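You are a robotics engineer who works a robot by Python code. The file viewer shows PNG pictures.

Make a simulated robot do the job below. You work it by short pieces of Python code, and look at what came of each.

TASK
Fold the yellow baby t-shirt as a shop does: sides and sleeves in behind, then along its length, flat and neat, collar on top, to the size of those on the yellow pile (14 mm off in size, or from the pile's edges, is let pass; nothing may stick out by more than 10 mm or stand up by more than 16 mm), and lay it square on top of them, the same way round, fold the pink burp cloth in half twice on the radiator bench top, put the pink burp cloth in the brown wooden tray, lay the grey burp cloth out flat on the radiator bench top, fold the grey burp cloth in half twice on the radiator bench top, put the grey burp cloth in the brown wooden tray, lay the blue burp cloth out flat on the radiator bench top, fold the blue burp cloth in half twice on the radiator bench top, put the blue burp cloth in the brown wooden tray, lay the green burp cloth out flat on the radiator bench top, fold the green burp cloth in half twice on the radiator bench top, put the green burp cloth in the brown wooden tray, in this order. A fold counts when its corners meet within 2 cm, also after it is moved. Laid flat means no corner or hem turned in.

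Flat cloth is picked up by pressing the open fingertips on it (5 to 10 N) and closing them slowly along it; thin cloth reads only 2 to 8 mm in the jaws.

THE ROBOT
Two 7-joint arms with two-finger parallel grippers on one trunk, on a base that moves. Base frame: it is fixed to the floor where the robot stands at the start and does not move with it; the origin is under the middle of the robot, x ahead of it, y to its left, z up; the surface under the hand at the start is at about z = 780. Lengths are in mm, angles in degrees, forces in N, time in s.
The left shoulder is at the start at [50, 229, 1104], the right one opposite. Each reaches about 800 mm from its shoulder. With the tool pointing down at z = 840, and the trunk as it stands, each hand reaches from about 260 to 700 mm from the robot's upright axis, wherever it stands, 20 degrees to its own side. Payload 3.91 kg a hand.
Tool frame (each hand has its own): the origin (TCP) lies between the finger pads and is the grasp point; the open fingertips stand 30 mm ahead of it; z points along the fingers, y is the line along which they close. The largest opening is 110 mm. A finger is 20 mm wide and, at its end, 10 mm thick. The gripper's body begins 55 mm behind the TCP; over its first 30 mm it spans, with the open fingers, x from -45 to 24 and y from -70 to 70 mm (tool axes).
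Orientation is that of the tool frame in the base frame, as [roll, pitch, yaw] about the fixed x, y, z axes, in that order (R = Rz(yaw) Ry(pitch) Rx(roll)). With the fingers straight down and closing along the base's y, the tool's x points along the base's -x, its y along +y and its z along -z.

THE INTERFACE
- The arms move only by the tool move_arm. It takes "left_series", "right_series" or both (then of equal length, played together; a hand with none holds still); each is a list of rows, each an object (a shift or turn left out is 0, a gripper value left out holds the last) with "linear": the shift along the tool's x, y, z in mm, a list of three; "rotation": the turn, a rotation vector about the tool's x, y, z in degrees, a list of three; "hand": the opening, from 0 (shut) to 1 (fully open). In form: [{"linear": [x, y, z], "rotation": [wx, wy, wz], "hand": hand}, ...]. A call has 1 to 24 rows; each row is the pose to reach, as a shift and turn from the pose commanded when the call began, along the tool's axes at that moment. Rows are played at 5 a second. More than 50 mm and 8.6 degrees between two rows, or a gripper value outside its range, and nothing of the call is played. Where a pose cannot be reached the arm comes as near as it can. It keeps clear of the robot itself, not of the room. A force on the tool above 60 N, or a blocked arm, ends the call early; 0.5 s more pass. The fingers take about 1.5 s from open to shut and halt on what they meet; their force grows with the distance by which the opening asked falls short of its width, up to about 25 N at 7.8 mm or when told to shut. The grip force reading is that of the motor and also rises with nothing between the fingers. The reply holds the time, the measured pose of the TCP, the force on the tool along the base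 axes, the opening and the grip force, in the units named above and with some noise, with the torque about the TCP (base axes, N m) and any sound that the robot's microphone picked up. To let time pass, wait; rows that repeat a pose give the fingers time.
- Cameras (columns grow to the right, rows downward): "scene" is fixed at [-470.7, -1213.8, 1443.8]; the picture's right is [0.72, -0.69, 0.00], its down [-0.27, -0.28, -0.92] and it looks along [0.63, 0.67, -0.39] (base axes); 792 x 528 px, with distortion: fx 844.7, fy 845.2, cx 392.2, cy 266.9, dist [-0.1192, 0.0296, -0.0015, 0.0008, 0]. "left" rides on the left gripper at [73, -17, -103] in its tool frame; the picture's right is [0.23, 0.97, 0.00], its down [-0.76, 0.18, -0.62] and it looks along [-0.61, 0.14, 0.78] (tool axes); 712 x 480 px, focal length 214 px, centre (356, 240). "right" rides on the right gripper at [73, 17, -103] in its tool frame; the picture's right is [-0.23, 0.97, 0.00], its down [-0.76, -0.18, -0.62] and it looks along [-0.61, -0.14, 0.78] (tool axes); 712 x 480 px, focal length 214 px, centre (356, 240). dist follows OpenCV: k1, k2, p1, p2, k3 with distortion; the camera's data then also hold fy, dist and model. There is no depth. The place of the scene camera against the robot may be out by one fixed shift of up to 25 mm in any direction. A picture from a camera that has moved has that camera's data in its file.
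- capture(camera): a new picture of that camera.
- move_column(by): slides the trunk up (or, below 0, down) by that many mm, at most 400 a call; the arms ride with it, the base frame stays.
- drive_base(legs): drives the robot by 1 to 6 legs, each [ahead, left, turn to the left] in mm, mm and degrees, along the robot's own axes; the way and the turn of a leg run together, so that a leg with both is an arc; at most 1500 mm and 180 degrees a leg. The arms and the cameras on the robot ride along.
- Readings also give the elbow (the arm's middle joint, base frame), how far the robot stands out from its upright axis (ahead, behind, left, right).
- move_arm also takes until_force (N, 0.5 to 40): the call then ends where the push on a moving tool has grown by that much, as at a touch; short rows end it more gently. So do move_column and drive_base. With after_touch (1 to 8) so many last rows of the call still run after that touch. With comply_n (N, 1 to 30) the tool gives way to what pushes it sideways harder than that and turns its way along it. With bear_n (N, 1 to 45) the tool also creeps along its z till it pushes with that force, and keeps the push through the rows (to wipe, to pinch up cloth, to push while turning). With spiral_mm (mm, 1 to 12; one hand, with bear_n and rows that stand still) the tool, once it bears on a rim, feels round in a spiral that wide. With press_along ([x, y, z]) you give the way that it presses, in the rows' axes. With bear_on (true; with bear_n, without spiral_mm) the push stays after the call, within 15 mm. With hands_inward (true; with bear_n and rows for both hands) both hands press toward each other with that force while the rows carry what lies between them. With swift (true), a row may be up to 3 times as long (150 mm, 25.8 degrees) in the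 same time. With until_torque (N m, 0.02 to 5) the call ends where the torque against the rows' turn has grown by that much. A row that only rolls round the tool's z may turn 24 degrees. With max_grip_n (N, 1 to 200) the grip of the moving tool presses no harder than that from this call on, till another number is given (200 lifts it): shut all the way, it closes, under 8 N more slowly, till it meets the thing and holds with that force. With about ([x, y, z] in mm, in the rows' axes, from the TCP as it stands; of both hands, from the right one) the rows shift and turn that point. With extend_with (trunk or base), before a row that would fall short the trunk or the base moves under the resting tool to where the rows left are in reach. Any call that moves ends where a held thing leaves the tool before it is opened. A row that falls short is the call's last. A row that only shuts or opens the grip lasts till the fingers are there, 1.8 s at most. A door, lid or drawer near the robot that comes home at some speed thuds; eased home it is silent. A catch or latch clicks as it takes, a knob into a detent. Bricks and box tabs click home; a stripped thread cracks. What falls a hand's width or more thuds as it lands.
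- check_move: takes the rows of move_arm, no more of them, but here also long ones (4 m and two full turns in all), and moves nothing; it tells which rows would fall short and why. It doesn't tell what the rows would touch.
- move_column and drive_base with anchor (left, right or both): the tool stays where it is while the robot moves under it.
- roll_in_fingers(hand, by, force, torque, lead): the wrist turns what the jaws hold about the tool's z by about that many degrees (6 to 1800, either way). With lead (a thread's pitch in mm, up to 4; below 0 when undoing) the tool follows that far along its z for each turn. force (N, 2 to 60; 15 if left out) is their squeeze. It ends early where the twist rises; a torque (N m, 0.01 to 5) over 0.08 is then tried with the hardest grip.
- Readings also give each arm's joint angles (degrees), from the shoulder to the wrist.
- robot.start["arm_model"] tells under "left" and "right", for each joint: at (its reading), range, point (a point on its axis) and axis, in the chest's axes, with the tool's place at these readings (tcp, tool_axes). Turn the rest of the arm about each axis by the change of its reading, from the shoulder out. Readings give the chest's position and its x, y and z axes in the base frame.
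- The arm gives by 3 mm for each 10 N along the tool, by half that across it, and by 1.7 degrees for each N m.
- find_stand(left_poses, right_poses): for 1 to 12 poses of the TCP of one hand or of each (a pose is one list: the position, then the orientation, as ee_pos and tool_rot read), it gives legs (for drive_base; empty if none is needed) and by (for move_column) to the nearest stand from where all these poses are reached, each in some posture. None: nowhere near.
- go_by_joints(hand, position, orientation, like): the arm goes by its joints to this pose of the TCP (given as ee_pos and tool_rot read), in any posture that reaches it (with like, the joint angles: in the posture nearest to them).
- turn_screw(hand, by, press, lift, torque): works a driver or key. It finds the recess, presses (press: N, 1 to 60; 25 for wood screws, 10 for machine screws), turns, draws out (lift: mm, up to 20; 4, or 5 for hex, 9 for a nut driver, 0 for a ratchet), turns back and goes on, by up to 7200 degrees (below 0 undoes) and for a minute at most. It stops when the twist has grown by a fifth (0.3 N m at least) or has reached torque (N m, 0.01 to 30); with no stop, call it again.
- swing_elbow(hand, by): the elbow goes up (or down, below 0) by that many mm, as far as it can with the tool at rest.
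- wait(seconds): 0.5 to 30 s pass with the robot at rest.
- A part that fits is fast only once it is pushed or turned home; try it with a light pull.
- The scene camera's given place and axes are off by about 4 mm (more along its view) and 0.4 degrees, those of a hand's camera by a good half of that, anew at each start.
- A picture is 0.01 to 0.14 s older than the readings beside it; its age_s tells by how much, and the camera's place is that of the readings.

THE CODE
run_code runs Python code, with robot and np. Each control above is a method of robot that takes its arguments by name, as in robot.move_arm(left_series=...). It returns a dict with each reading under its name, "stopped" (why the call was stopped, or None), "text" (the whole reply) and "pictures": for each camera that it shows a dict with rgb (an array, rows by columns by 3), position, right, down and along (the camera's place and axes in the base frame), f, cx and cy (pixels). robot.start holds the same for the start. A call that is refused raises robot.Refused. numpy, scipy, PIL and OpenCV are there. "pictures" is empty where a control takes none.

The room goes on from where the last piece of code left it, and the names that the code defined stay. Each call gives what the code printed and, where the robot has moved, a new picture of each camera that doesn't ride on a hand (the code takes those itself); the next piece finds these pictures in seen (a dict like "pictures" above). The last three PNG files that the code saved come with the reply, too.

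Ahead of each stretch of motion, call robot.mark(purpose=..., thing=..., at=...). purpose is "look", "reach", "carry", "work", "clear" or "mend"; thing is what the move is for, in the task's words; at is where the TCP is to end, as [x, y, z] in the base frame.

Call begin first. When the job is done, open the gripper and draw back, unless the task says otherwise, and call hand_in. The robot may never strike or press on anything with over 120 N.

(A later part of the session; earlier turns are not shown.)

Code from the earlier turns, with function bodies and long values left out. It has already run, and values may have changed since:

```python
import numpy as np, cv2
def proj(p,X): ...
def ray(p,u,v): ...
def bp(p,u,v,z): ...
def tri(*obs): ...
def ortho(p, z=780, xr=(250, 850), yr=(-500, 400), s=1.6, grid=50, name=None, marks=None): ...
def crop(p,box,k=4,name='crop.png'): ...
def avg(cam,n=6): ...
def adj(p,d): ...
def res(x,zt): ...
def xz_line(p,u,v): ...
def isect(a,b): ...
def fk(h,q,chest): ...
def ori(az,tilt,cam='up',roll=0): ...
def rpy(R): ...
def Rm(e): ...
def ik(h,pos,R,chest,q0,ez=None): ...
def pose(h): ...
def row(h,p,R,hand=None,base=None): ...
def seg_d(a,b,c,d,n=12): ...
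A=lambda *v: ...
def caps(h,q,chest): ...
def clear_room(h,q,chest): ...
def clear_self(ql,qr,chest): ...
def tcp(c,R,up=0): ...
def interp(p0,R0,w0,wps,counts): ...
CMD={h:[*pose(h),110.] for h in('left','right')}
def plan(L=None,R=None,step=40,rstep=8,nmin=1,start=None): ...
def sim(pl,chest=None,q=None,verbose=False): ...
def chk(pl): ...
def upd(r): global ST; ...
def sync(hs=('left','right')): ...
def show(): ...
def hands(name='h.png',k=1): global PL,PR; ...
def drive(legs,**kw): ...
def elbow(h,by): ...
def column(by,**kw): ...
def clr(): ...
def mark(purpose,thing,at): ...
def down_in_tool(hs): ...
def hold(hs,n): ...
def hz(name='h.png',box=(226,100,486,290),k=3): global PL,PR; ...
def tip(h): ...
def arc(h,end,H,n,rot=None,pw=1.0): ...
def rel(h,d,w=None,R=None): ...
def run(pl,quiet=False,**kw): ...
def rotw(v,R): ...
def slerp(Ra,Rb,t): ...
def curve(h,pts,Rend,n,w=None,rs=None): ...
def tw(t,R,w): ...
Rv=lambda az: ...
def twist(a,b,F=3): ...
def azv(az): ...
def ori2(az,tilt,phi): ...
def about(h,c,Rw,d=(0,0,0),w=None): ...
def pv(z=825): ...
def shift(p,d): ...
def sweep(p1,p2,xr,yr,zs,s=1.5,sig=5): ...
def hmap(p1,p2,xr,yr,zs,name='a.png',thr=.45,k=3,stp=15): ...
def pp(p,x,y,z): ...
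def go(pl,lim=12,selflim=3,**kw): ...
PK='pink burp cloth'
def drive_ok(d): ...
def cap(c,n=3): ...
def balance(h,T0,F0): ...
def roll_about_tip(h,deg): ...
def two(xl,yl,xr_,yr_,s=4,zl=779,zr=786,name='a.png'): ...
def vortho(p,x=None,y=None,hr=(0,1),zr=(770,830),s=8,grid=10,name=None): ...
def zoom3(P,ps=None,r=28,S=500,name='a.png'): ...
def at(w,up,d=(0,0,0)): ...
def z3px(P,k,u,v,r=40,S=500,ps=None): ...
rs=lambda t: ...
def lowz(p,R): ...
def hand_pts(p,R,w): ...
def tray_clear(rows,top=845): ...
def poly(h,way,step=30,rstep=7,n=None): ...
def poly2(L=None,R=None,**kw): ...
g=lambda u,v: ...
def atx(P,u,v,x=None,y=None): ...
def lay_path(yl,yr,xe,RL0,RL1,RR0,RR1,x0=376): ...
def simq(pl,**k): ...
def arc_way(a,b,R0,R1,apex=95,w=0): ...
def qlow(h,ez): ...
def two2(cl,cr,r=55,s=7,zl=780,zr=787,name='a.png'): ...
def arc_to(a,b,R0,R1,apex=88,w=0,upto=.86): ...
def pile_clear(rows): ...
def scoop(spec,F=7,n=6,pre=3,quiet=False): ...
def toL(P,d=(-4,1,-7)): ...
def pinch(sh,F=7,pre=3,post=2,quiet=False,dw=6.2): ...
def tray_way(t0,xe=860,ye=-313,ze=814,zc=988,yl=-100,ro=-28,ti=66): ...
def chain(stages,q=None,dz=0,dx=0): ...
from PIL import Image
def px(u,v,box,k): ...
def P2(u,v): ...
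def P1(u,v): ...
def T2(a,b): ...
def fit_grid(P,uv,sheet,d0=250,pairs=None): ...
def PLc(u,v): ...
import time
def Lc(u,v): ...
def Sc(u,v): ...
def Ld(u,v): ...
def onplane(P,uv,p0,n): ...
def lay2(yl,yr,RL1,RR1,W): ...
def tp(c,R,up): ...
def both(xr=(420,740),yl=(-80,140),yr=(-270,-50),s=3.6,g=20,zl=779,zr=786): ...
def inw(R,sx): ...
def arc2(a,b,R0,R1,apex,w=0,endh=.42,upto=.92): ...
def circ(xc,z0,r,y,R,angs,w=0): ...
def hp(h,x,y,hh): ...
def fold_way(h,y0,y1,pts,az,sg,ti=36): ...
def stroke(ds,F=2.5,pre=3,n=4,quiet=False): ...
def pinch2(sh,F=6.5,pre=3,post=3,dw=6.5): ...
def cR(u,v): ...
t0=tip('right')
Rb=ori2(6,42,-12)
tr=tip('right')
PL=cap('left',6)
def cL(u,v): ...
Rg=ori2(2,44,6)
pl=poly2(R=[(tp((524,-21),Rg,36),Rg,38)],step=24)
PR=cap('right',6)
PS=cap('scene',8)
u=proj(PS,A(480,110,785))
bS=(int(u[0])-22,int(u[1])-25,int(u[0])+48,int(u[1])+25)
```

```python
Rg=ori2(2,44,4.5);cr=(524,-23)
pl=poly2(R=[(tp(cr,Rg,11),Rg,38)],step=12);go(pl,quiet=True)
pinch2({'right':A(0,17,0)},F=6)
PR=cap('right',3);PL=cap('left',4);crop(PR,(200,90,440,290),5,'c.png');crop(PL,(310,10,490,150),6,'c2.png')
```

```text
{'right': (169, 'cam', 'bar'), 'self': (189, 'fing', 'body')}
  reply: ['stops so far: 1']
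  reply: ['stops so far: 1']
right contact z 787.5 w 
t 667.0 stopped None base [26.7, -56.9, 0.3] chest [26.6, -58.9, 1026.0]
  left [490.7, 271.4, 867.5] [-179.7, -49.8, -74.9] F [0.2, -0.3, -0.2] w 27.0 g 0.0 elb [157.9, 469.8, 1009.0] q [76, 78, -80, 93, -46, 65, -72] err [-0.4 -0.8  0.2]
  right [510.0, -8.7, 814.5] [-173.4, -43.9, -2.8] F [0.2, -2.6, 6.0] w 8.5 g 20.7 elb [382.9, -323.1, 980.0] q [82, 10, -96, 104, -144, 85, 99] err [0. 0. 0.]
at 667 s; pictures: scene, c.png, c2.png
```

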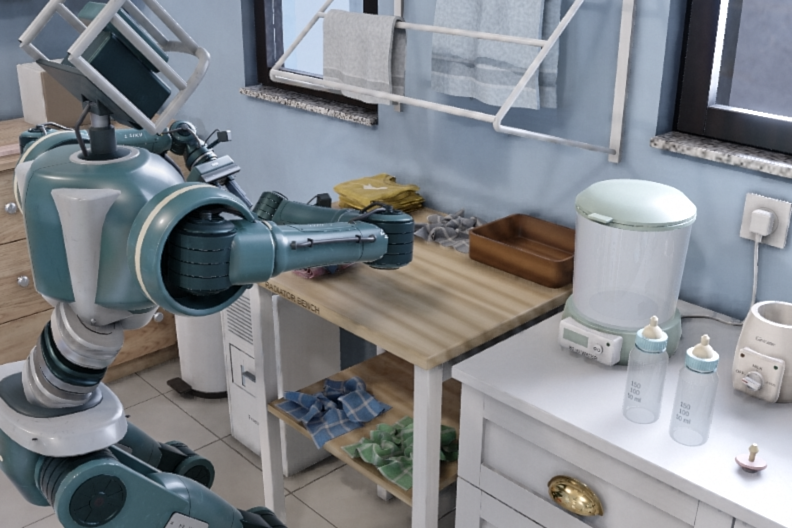

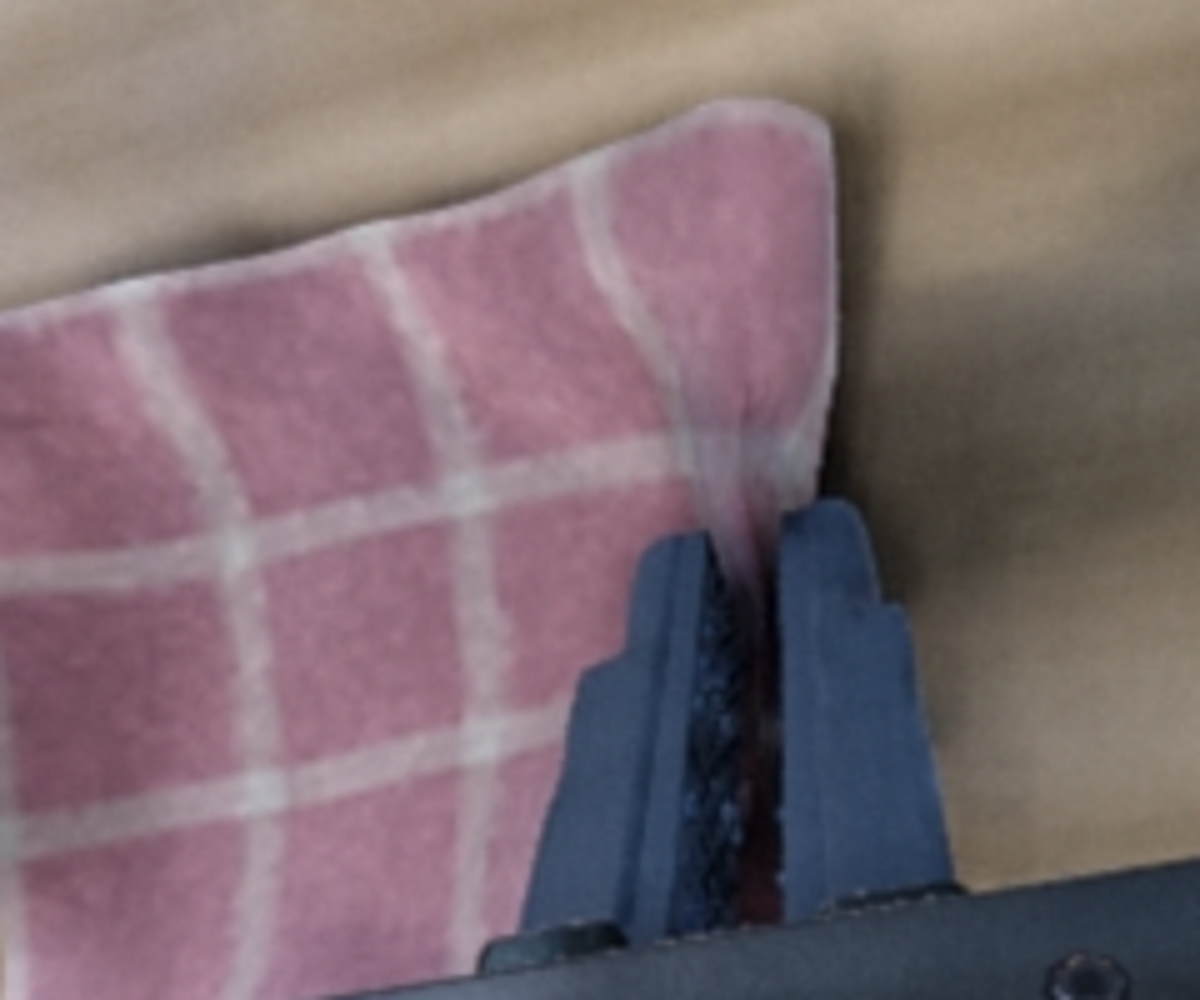

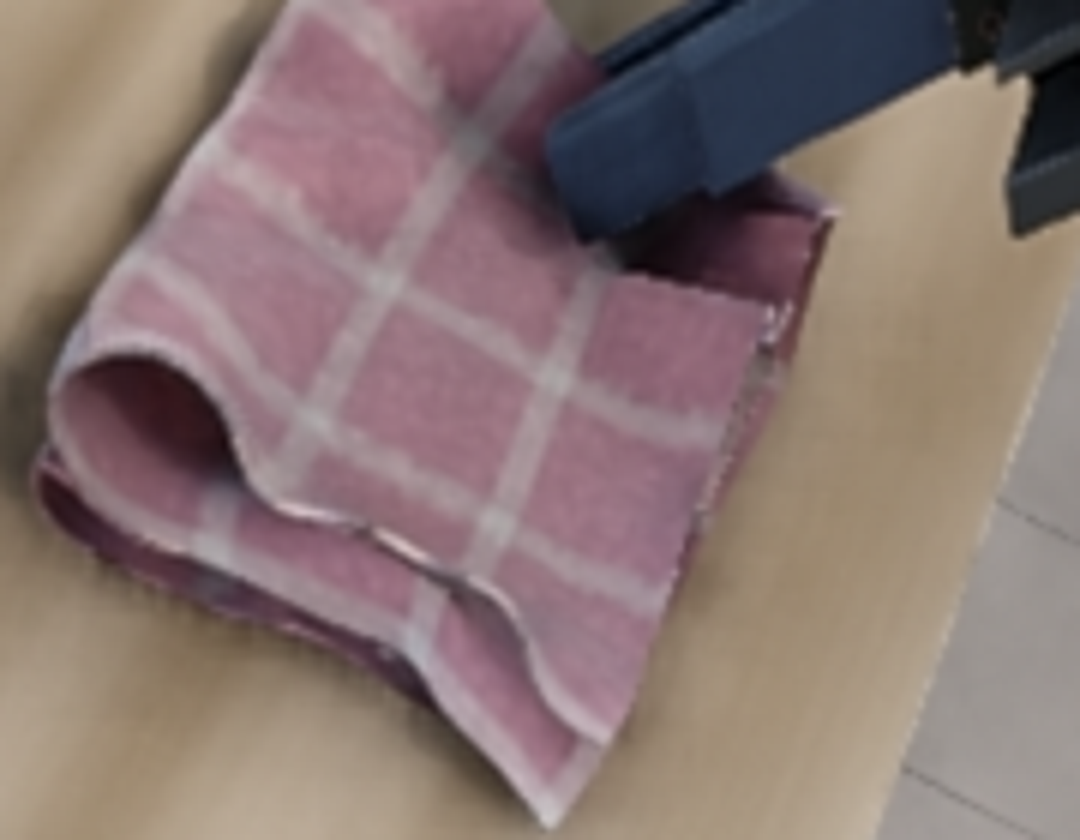

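```python
run({'right':[(CMD['right'][0].copy(),CMD['right'][1],0)]})
t0=tip('right')
pl=poly2(R=[(t0+A(0,2,20),ori2(2,44,3),0),(t0+A(0,12,48),ori2(2,44,0),0)],step=14);mark('carry',PK,pl['right'][-1][0]);go(pl)
PR=cap('right',3);PL=cap('left',4);crop(PR,(200,90,440,290),5,'c.png');crop(PL,(310,0,510,150),6,'c2.png')
```

```text
reply: ['stops so far: 1']
t 667.3 stopped None base [26.7, -56.9, 0.3] chest [26.6, -58.9, 1026.0]
  left [490.7, 271.4, 867.5] [-179.7, -49.8, -74.9] F [0.2, -0.1, -0.2] w 27.0 g 0.1 elb [157.9, 469.8, 1009.0] q [76, 78, -80, 93, -46, 65, -72] err [-0.4 -0.8  0.2]
  right [510.0, -8.7, 814.5] [-173.4, -43.9, -2.8] F [0.2, -2.7, 5.8] w 8.5 g 20.6 elb [382.9, -323.1, 980.0] q [82, 10, -96, 104, -144, 85, 99] err [0. 0. 0.]
[(139, 'cam', 'lstrut'), (179, 'elbow', 'rstrut')] (172, 'fing', 'body')
{'right': (144, 'cam', 'bar'), 'self': (161, 'fing', 'body')}
  reply: ['stops so far: 1']
t 669.1 stopped None base [26.7, -56.9, 0.3] chest [26.9, -58.8, 1026.0]
  left [490.9, 271.5, 867.3] [-179.8, -49.8, -74.8] F [0.2, -0.5, -0.2] w 27.0 g 0.1 elb [157.9, 469.8, 1009.0] q [76, 78, -80, 93, -46, 65, -72] err [-0.2 -0.7  0. ]
  right [509.2, 4.8, 858.3] [-179.8, -43.7, 1.9] F [0.1, -0.9, 0.0] w 7.2 g 17.6 elb [386.9, -300.1, 1007.1] q [87, 6, -92, 102, -137, 91, 94] err [0. 0. 0.]
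[(139, 'cam', 'lstrut'), (147, 'cam', 'bar')] (162, 'fing', 'body')
at 669 s; pictures: scene, c.png, c2.png
```

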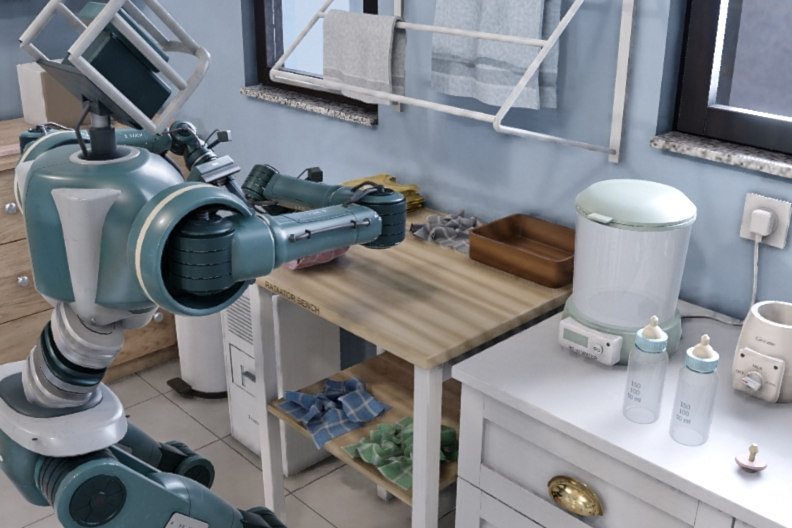

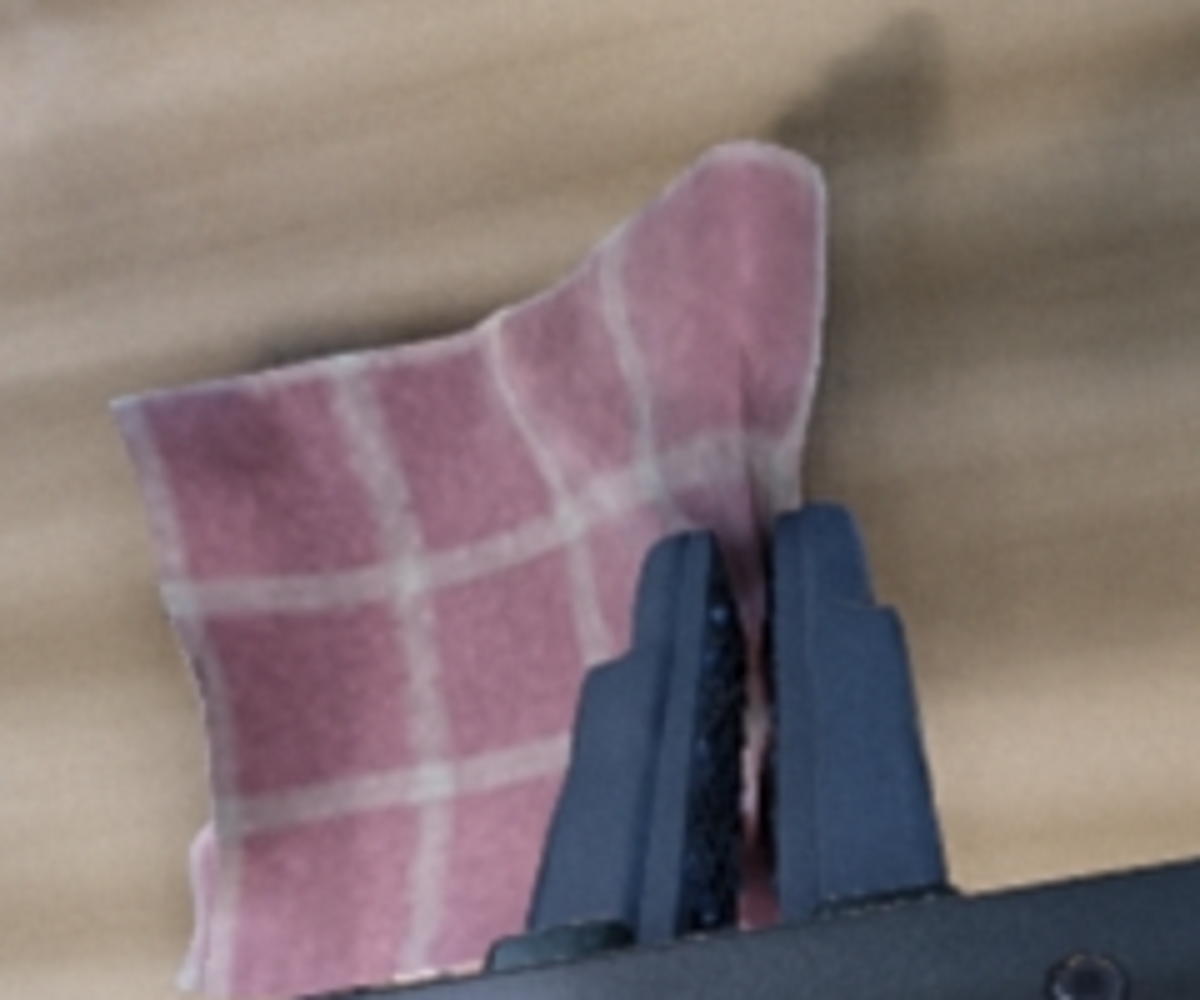

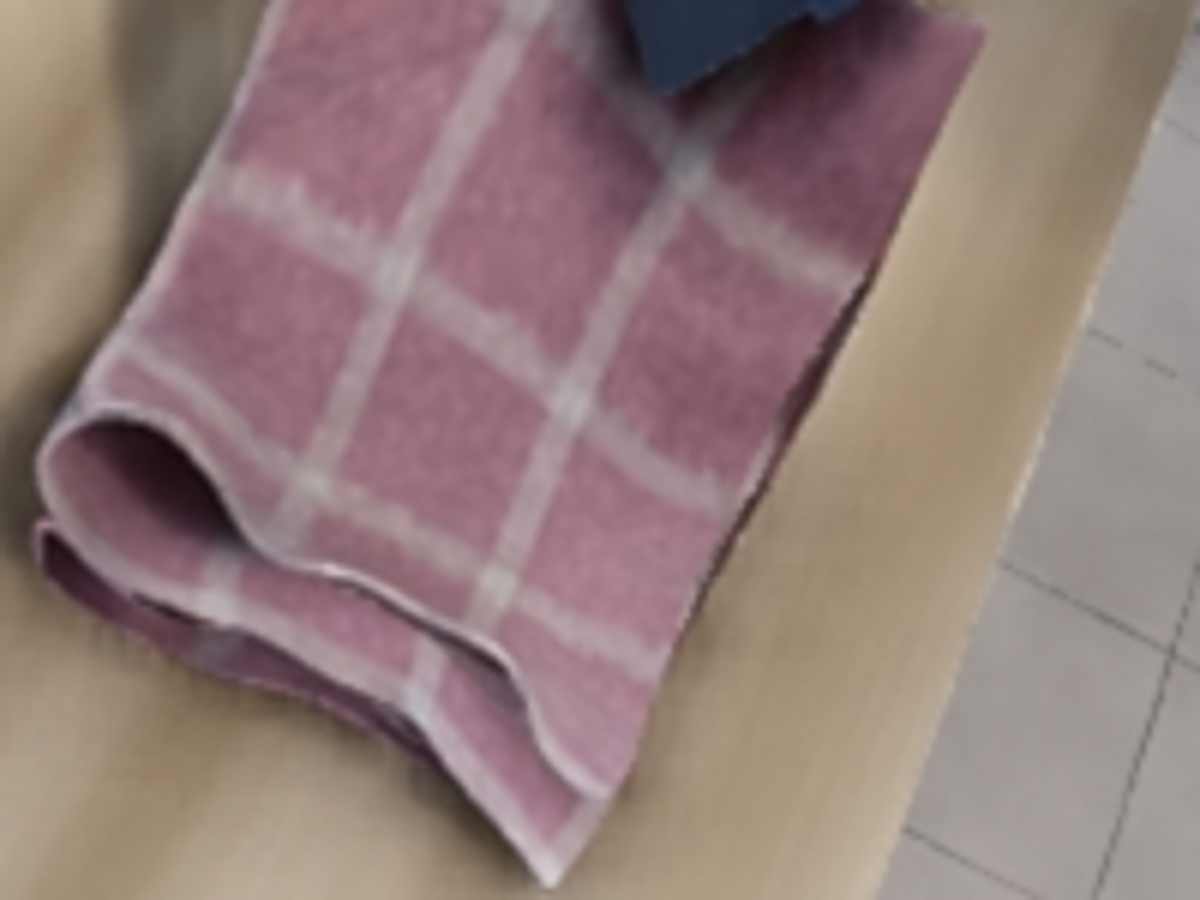

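```python
pl=poly2(R=[(t0+A(0,32,95),ori2(2,46,-6),0),(t0+A(2,38,135),ori2(2,48,-10),0),(t0+A(6,25,158),ori2(2,50,-10),0)],L=[(A(440,170,835),ori(-58,78),28)],step=22)
mark('carry',PK,pl['right'][-1][0]);go(pl)
time.sleep(.8)
PS=cap('scene',6);PL=cap('left',6);u=proj(PS,tip('right')-A(0,0,90));bS=(int(u[0])-45,int(u[1])-45,int(u[0])+45,int(u[1])+50);crop(PS,bS,11,'c.png')
v=proj(PL,tip('right')-A(10,0,100));bL=(int(v[0])-85,max(0,int(v[1])-70),int(v[0])+85,int(v[1])+80);crop(PL,bL,7,'c2.png');print(bS,bL)
```

```text
{'left': (153, 'cam', 'lstrut'), 'right': (79, 'cam', 'bar'), 'self': (120, 'fing', 'body')}
  reply: ['stops so far: 1']
t 670.8 stopped None base [26.7, -56.9, 0.3] chest [27.0, -58.6, 1026.0]
  left [425.2, 194.5, 840.9] [179.4, -77.7, -57.3] F [0.1, -0.2, -0.2] w 27.0 g 0.0 elb [91.0, 481.0, 1016.9] q [58, 90, -88, 120, 9, 27, -123] err [ 0.8 -0.4 -0.3]
  right [513.3, 22.6, 970.8] [164.1, -49.0, 14.3] F [0.1, -0.7, 0.2] w 7.2 g 18.2 elb [383.0, -261.0, 1078.1] q [99, -1, -87, 95, -131, 101, 84] err [-0.4  1.3  0.8]
[(239, 'cam', 'lstrut'), (79, 'cam', 'bar')] (140, 'fing', 'body')
(280, 184, 370, 279) (287, 24, 457, 174)
at 673 s; pictures: scene, c.png, c2.png
```

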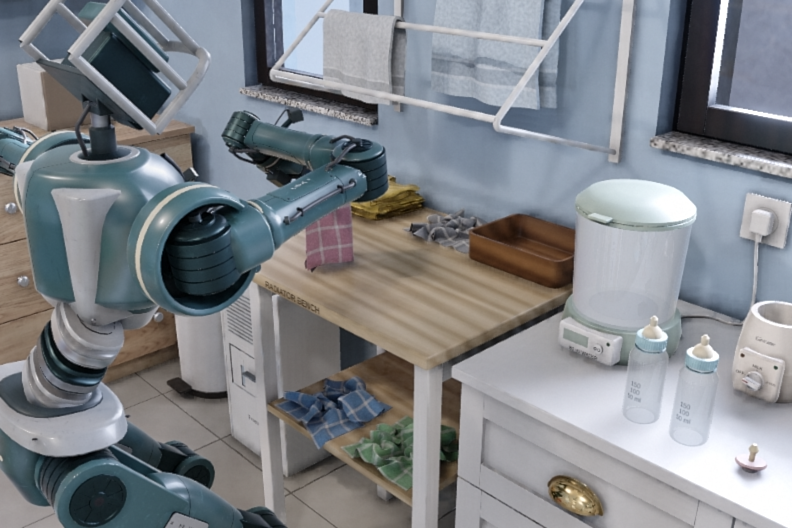

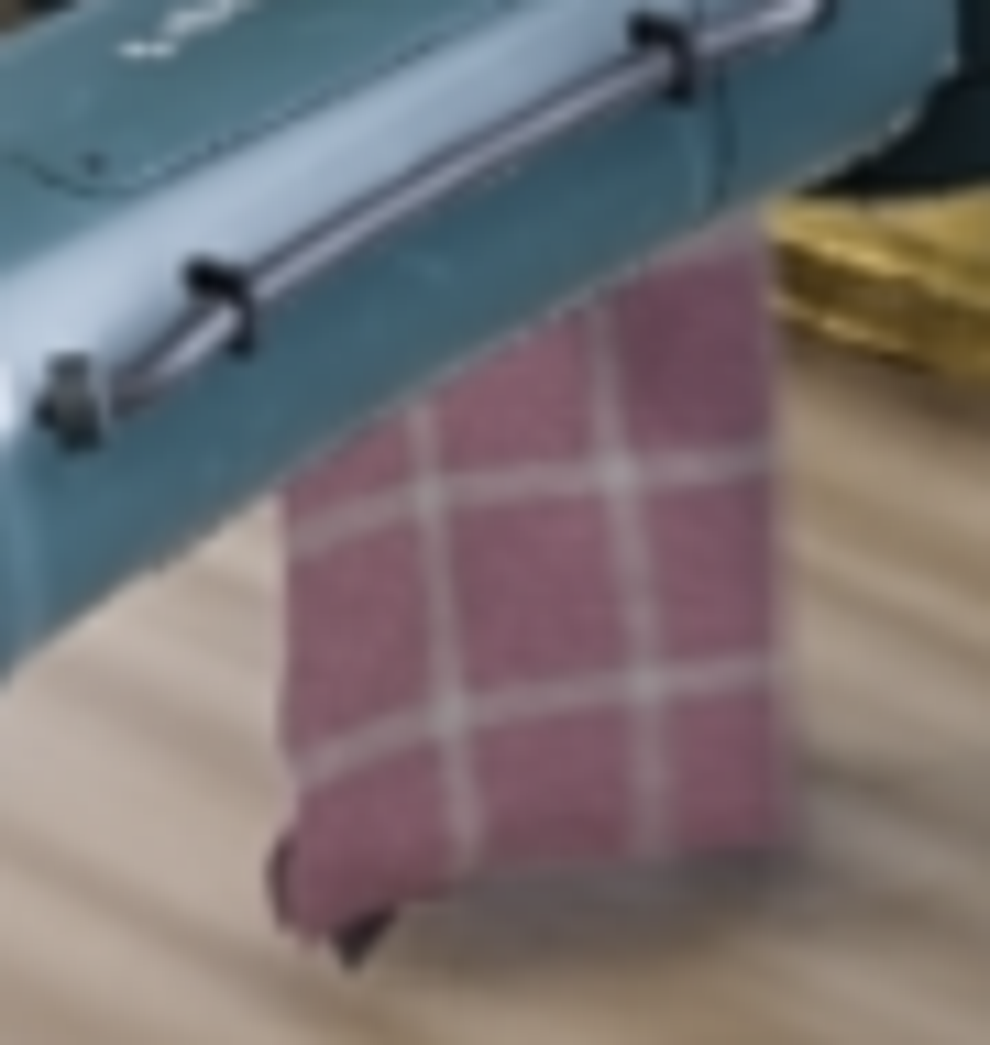

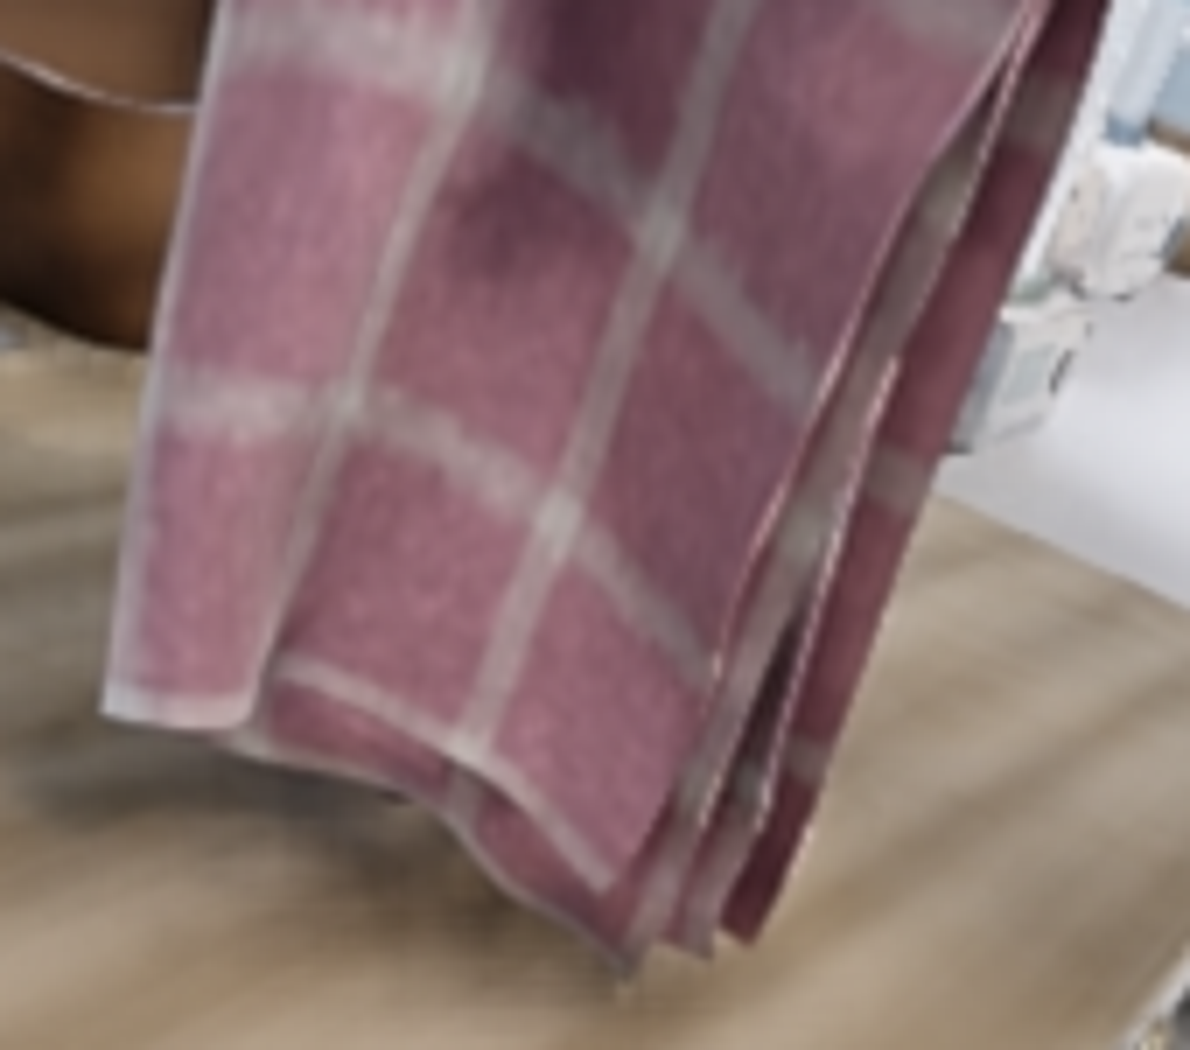

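```python
pl=poly2(R=[(A(548,-25,955),ori2(2,56,-18),0),(A(560,-58,958),ori2(2,62,-24),0)],L=[(A(500,150,870),ori(-30,55),30)],step=24)
mark('carry',PK,(835,-92,975));go(pl,quiet=True)
drive([[76,-32,0]]);clr()
w1=[((740,-93,962),ori2(2,64,-26),0),((805,-95,966),ori2(1,64,-28),0),((858,-98,964),ori2(0,61,-28),0)]
pl=poly2(R=w1,step=28);sim(pl,verbose=True)
```

```text
{'left': (155, 'cam', 'bar'), 'right': (81, 'cam', 'bar'), 'self': (106, 'body', 'body')}
  reply: ['stops so far: 1']
t 679.5 stopped None base [102.7, -90.4, 0.2] chest [104.4, -90.6, 1024.3]
  left [556.4, 129.8, 887.2] [-179.7, -54.7, -30.7] F [-0.1, -0.4, -0.1] w 30.0 g 0.0 elb [230.0, 439.0, 998.1] q [66, 78, -71, 133, -125, 42, 37] err [0. 0. 0.]
  right [610.5, -84.0, 971.4] [136.0, -53.4, 40.0] F [0.0, -0.8, 0.7] w 7.2 g 17.8 elb [451.8, -349.0, 1109.9] q [107, 9, -100, 108, -138, 99, 80] err [0. 0. 0.]
[(109, 'cam', 'bar'), (32, 'cam', 'bar')] (104, 'body', 'body')
0 right [ 106.    9. -101.  103. -139.   95.   78.] [ 452. -350. 1108.] (24, 'cam', 'bar', 0)
4 right [ 104.    5. -104.   78. -142.   78.   66.] [ 457. -328. 1094.] (30, 'fore', 'bar', 4)
7 right [  99.   -7. -103.   44. -137.   65.   50.] [ 457. -264. 1069.] (20, 'cam', 'towel', 7)
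sim 8 rows {'right': (19, 'fore', 'bar', 6), 'righterr': 0, 'self': (115, 'body', 'body', 0)}
at 680 s; pictures: scene
```

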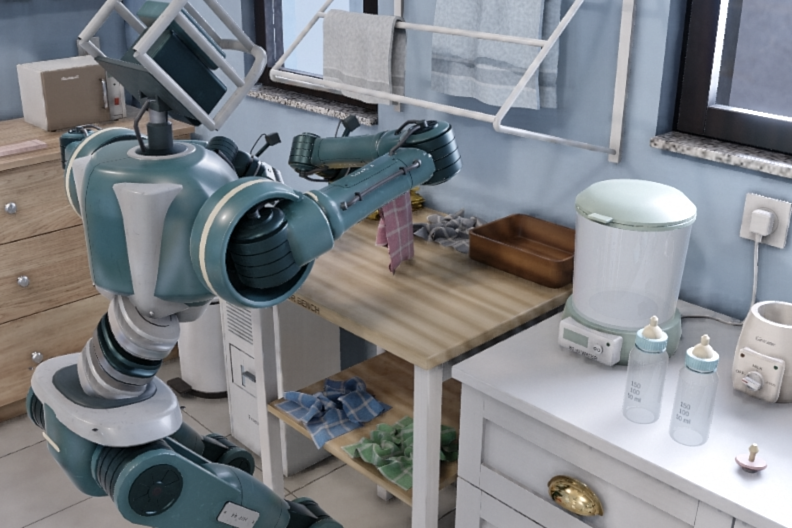

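```python
go({'right':pl['right'][:5]})
rest={'right':pl['right'][5:]};w,_=simq(rest);print(w)
if w['right'][0]>=14: go(rest)
PS=cap('scene',3);crop(PS,(410,90,600,290),5,'c.png');PR=cap('right',3);crop(PR,(200,90,500,290),4,'c2.png')
```

```text
{'right': (24, 'cam', 'bar'), 'self': (115, 'body', 'body')}
  reply: ['stops so far: 1']
t 684.0 stopped None base [103.1, -90.6, 0.2] chest [104.7, -90.7, 1024.3]
  left [556.7, 129.6, 887.2] [-179.7, -54.7, -30.7] F [-0.1, -0.2, 0.0] w 30.0 g 0.1 elb [230.0, 439.0, 998.1] q [66, 78, -71, 133, -125, 42, 37] err [ 0.3 -0.2  0. ]
  right [747.9, -88.8, 976.4] [130.5, -53.0, 44.6] F [0.0, -0.9, 1.1] w 7.2 g 18.1 elb [457.9, -329.0, 1091.1] q [103, 5, -103, 78, -143, 79, 65] err [-0.2 -0.1  0.1]
[(109, 'cam', 'bar'), (29, 'fore', 'bar')] (154, 'cam', 'wrist')
{'right': (20, 'cam', 'towel', 2), 'righterr': 0, 'self': (158, 'cam', 'wrist', 0)}
{'right': (20, 'cam', 'towel'), 'self': (158, 'cam', 'wrist')}
  reply: ['stops so far: 1']
t 686.3 stopped None base [103.1, -90.6, 0.2] chest [104.7, -90.7, 1024.3]
  left [556.7, 129.7, 887.2] [-179.7, -54.7, -30.7] F [0.0, -0.3, -0.2] w 30.0 g 0.0 elb [230.0, 439.0, 998.1] q [66, 78, -71, 133, -125, 42, 37] err [ 0.3 -0.1  0. ]
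  right [832.2, -90.9, 977.9] [132.2, -50.6, 40.4] F [0.0, -0.8, 0.8] w 7.2 g 17.6 elb [458.1, -265.0, 1067.0] q [99, -6, -102, 45, -138, 66, 50] err [0.4 0.3 1.1]
[(109, 'cam', 'bar'), (20, 'cam', 'towel')] (182, 'cam', 'wrist')
at 687 s; pictures: scene, c.png, c2.png
```

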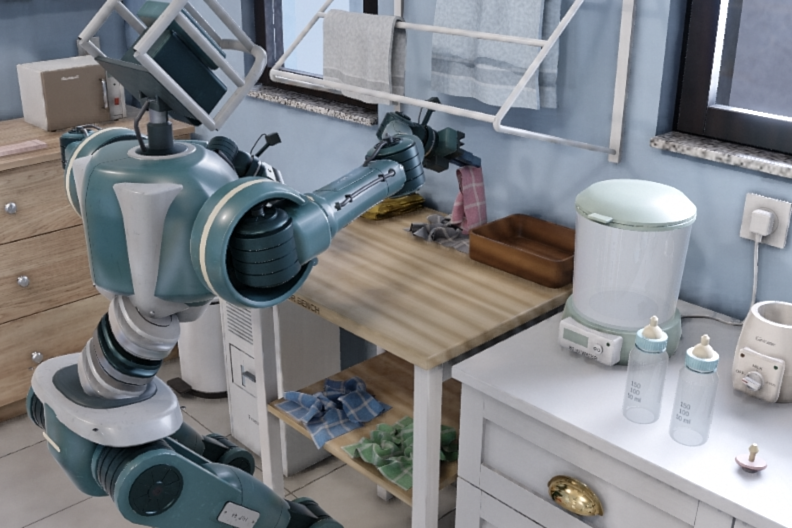

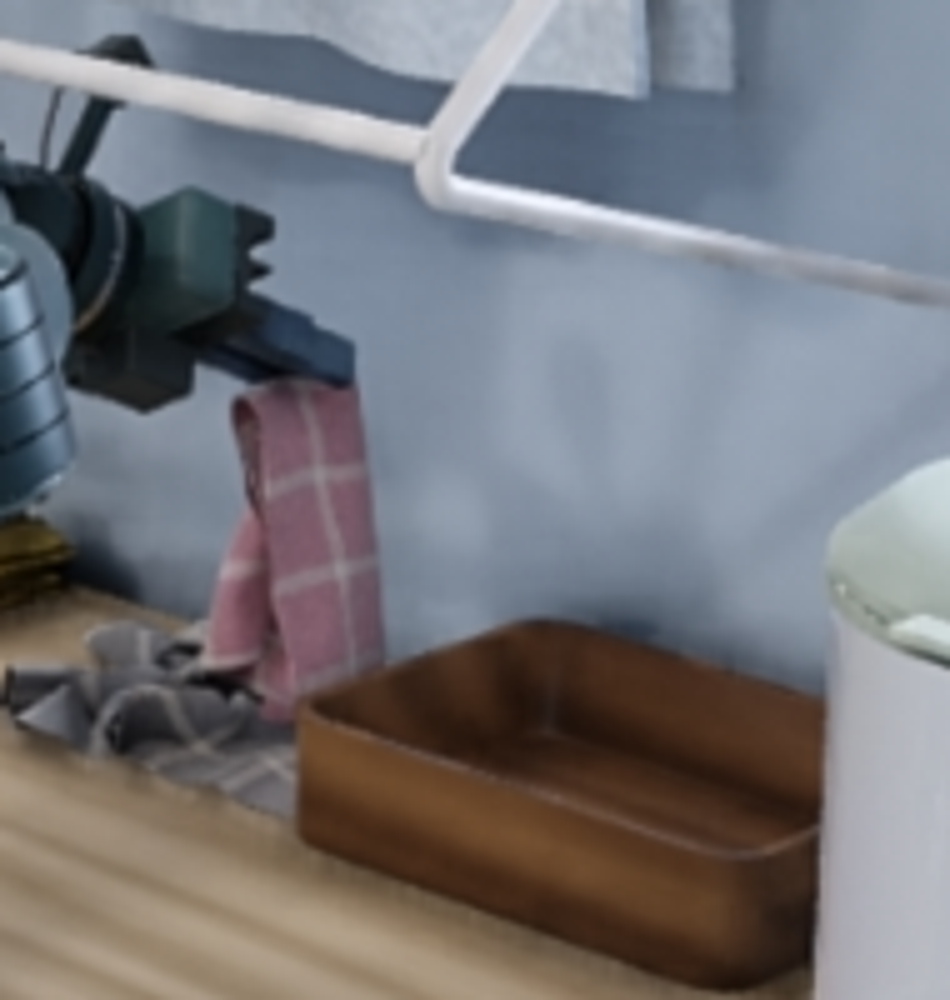

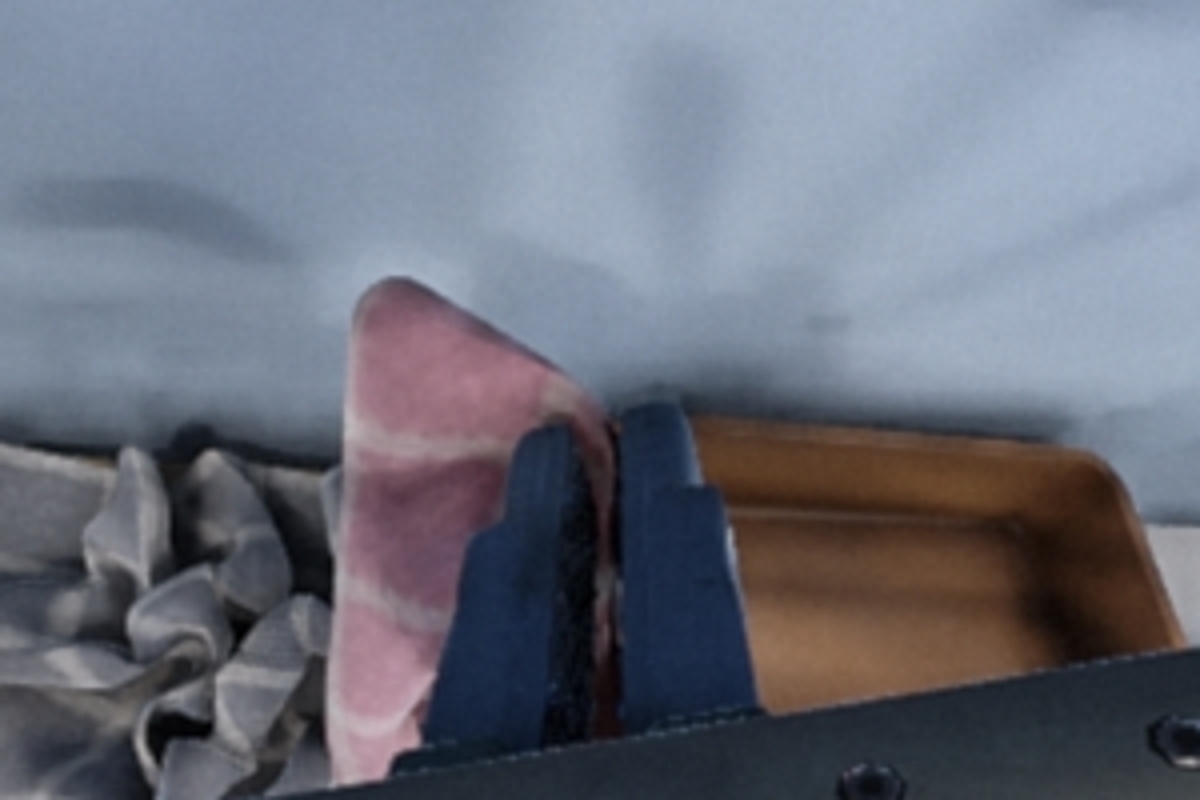

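```python
w2=[((860,-150,945),ori2(0,56,-26),0),((862,-205,910),ori2(0,48,-20),0),((865,-248,872),ori2(0,42,-13),0)]
pl=poly2(R=w2,step=22);print(tray_clear(pl['right']));mark('carry',PK,(853,-318,838));go(pl)
PS=cap('scene',3);crop(PS,(430,130,610,300),6,'c.png');PR=cap('right',3);crop(PR,(130,70,480,300),4,'c2.png')
```

```text
(np.float64(44.5), 8, [775.0, -172.0, 888.0])
{'right': (19, 'cam', 'towel'), 'self': (198, 'cam', 'wrist')}
  reply: ['stops so far: 1']
t 688.8 stopped None base [103.1, -90.6, 0.2] chest [104.6, -90.6, 1024.3]
  left [556.6, 129.8, 887.2] [-179.7, -54.7, -30.7] F [0.0, 0.0, 0.0] w 30.0 g 0.0 elb [230.0, 439.0, 998.1] q [66, 78, -71, 133, -125, 42, 37] err [0.2 0.  0. ]
  right [844.7, -242.5, 894.7] [162.8, -40.8, 11.3] F [-0.1, -0.3, 0.6] w 7.2 g 17.2 elb [461.8, -369.1, 1035.9] q [92, 13, -94, 48, -122, 62, 40] err [-0.2  0.5  1. ]
[(109, 'cam', 'bar'), (48, 'fore', 'bar')] (320, 'fing', 'body')
at 689 s; pictures: scene, c.png, c2.png
```

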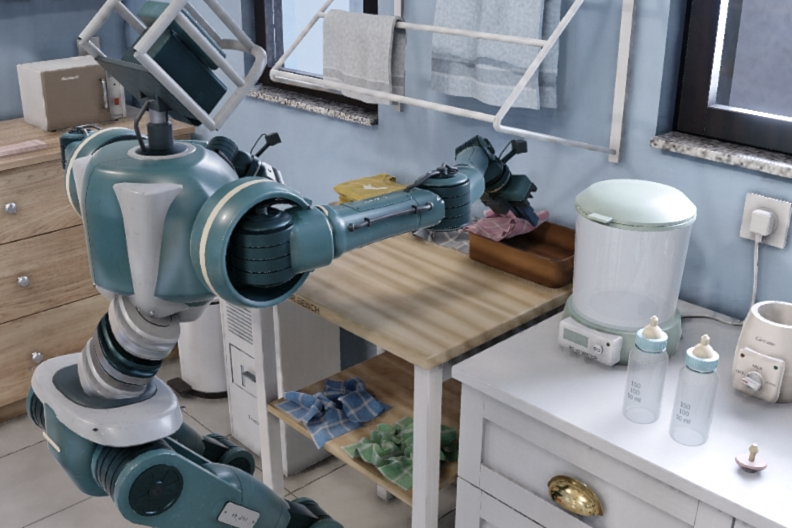

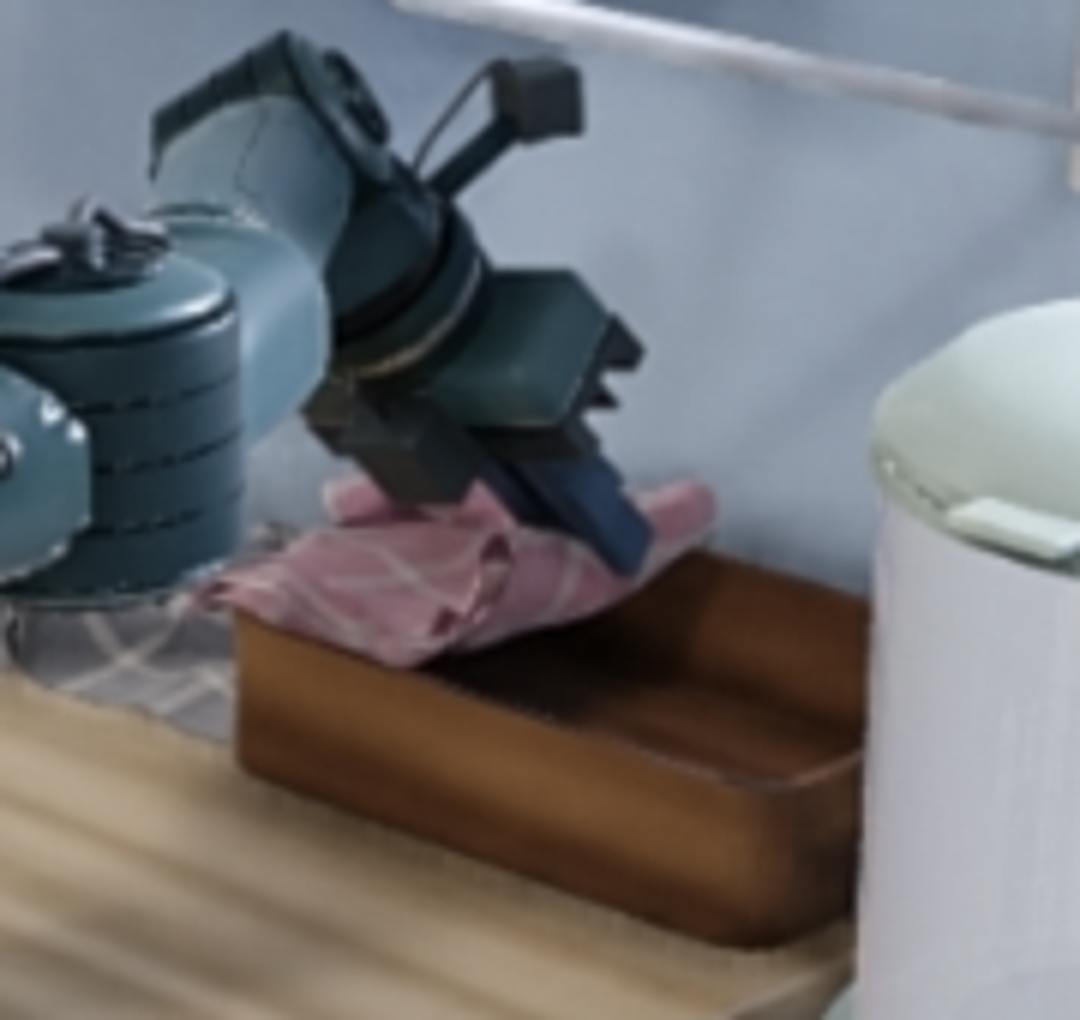

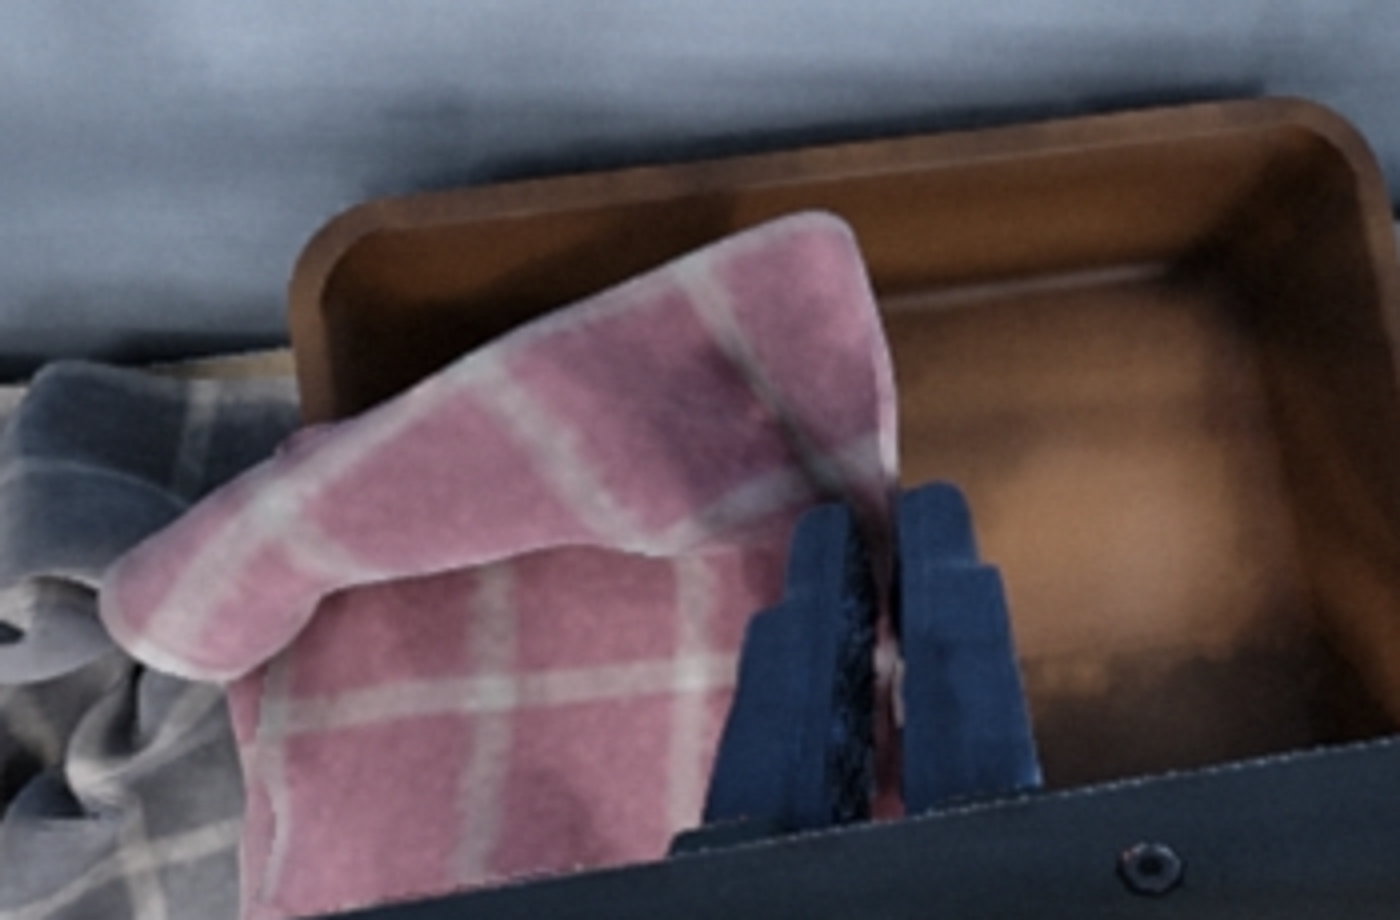

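```python
a=ortho(PR,852,(770,970),(-300,-90),4.5,10);b=ortho(PS,848,(750,950),(-300,-90),4.5,10);Image.fromarray(np.hstack([a,b])).save('o.png')
PL=cap('left',4);v=proj(PL,A(830,-170,850));print(v);Image.fromarray(PL['rgb']).save('c2.png')
```

```text
[474.9764629  -13.63658209]
at 689 s; pictures: o.png, c2.png
```

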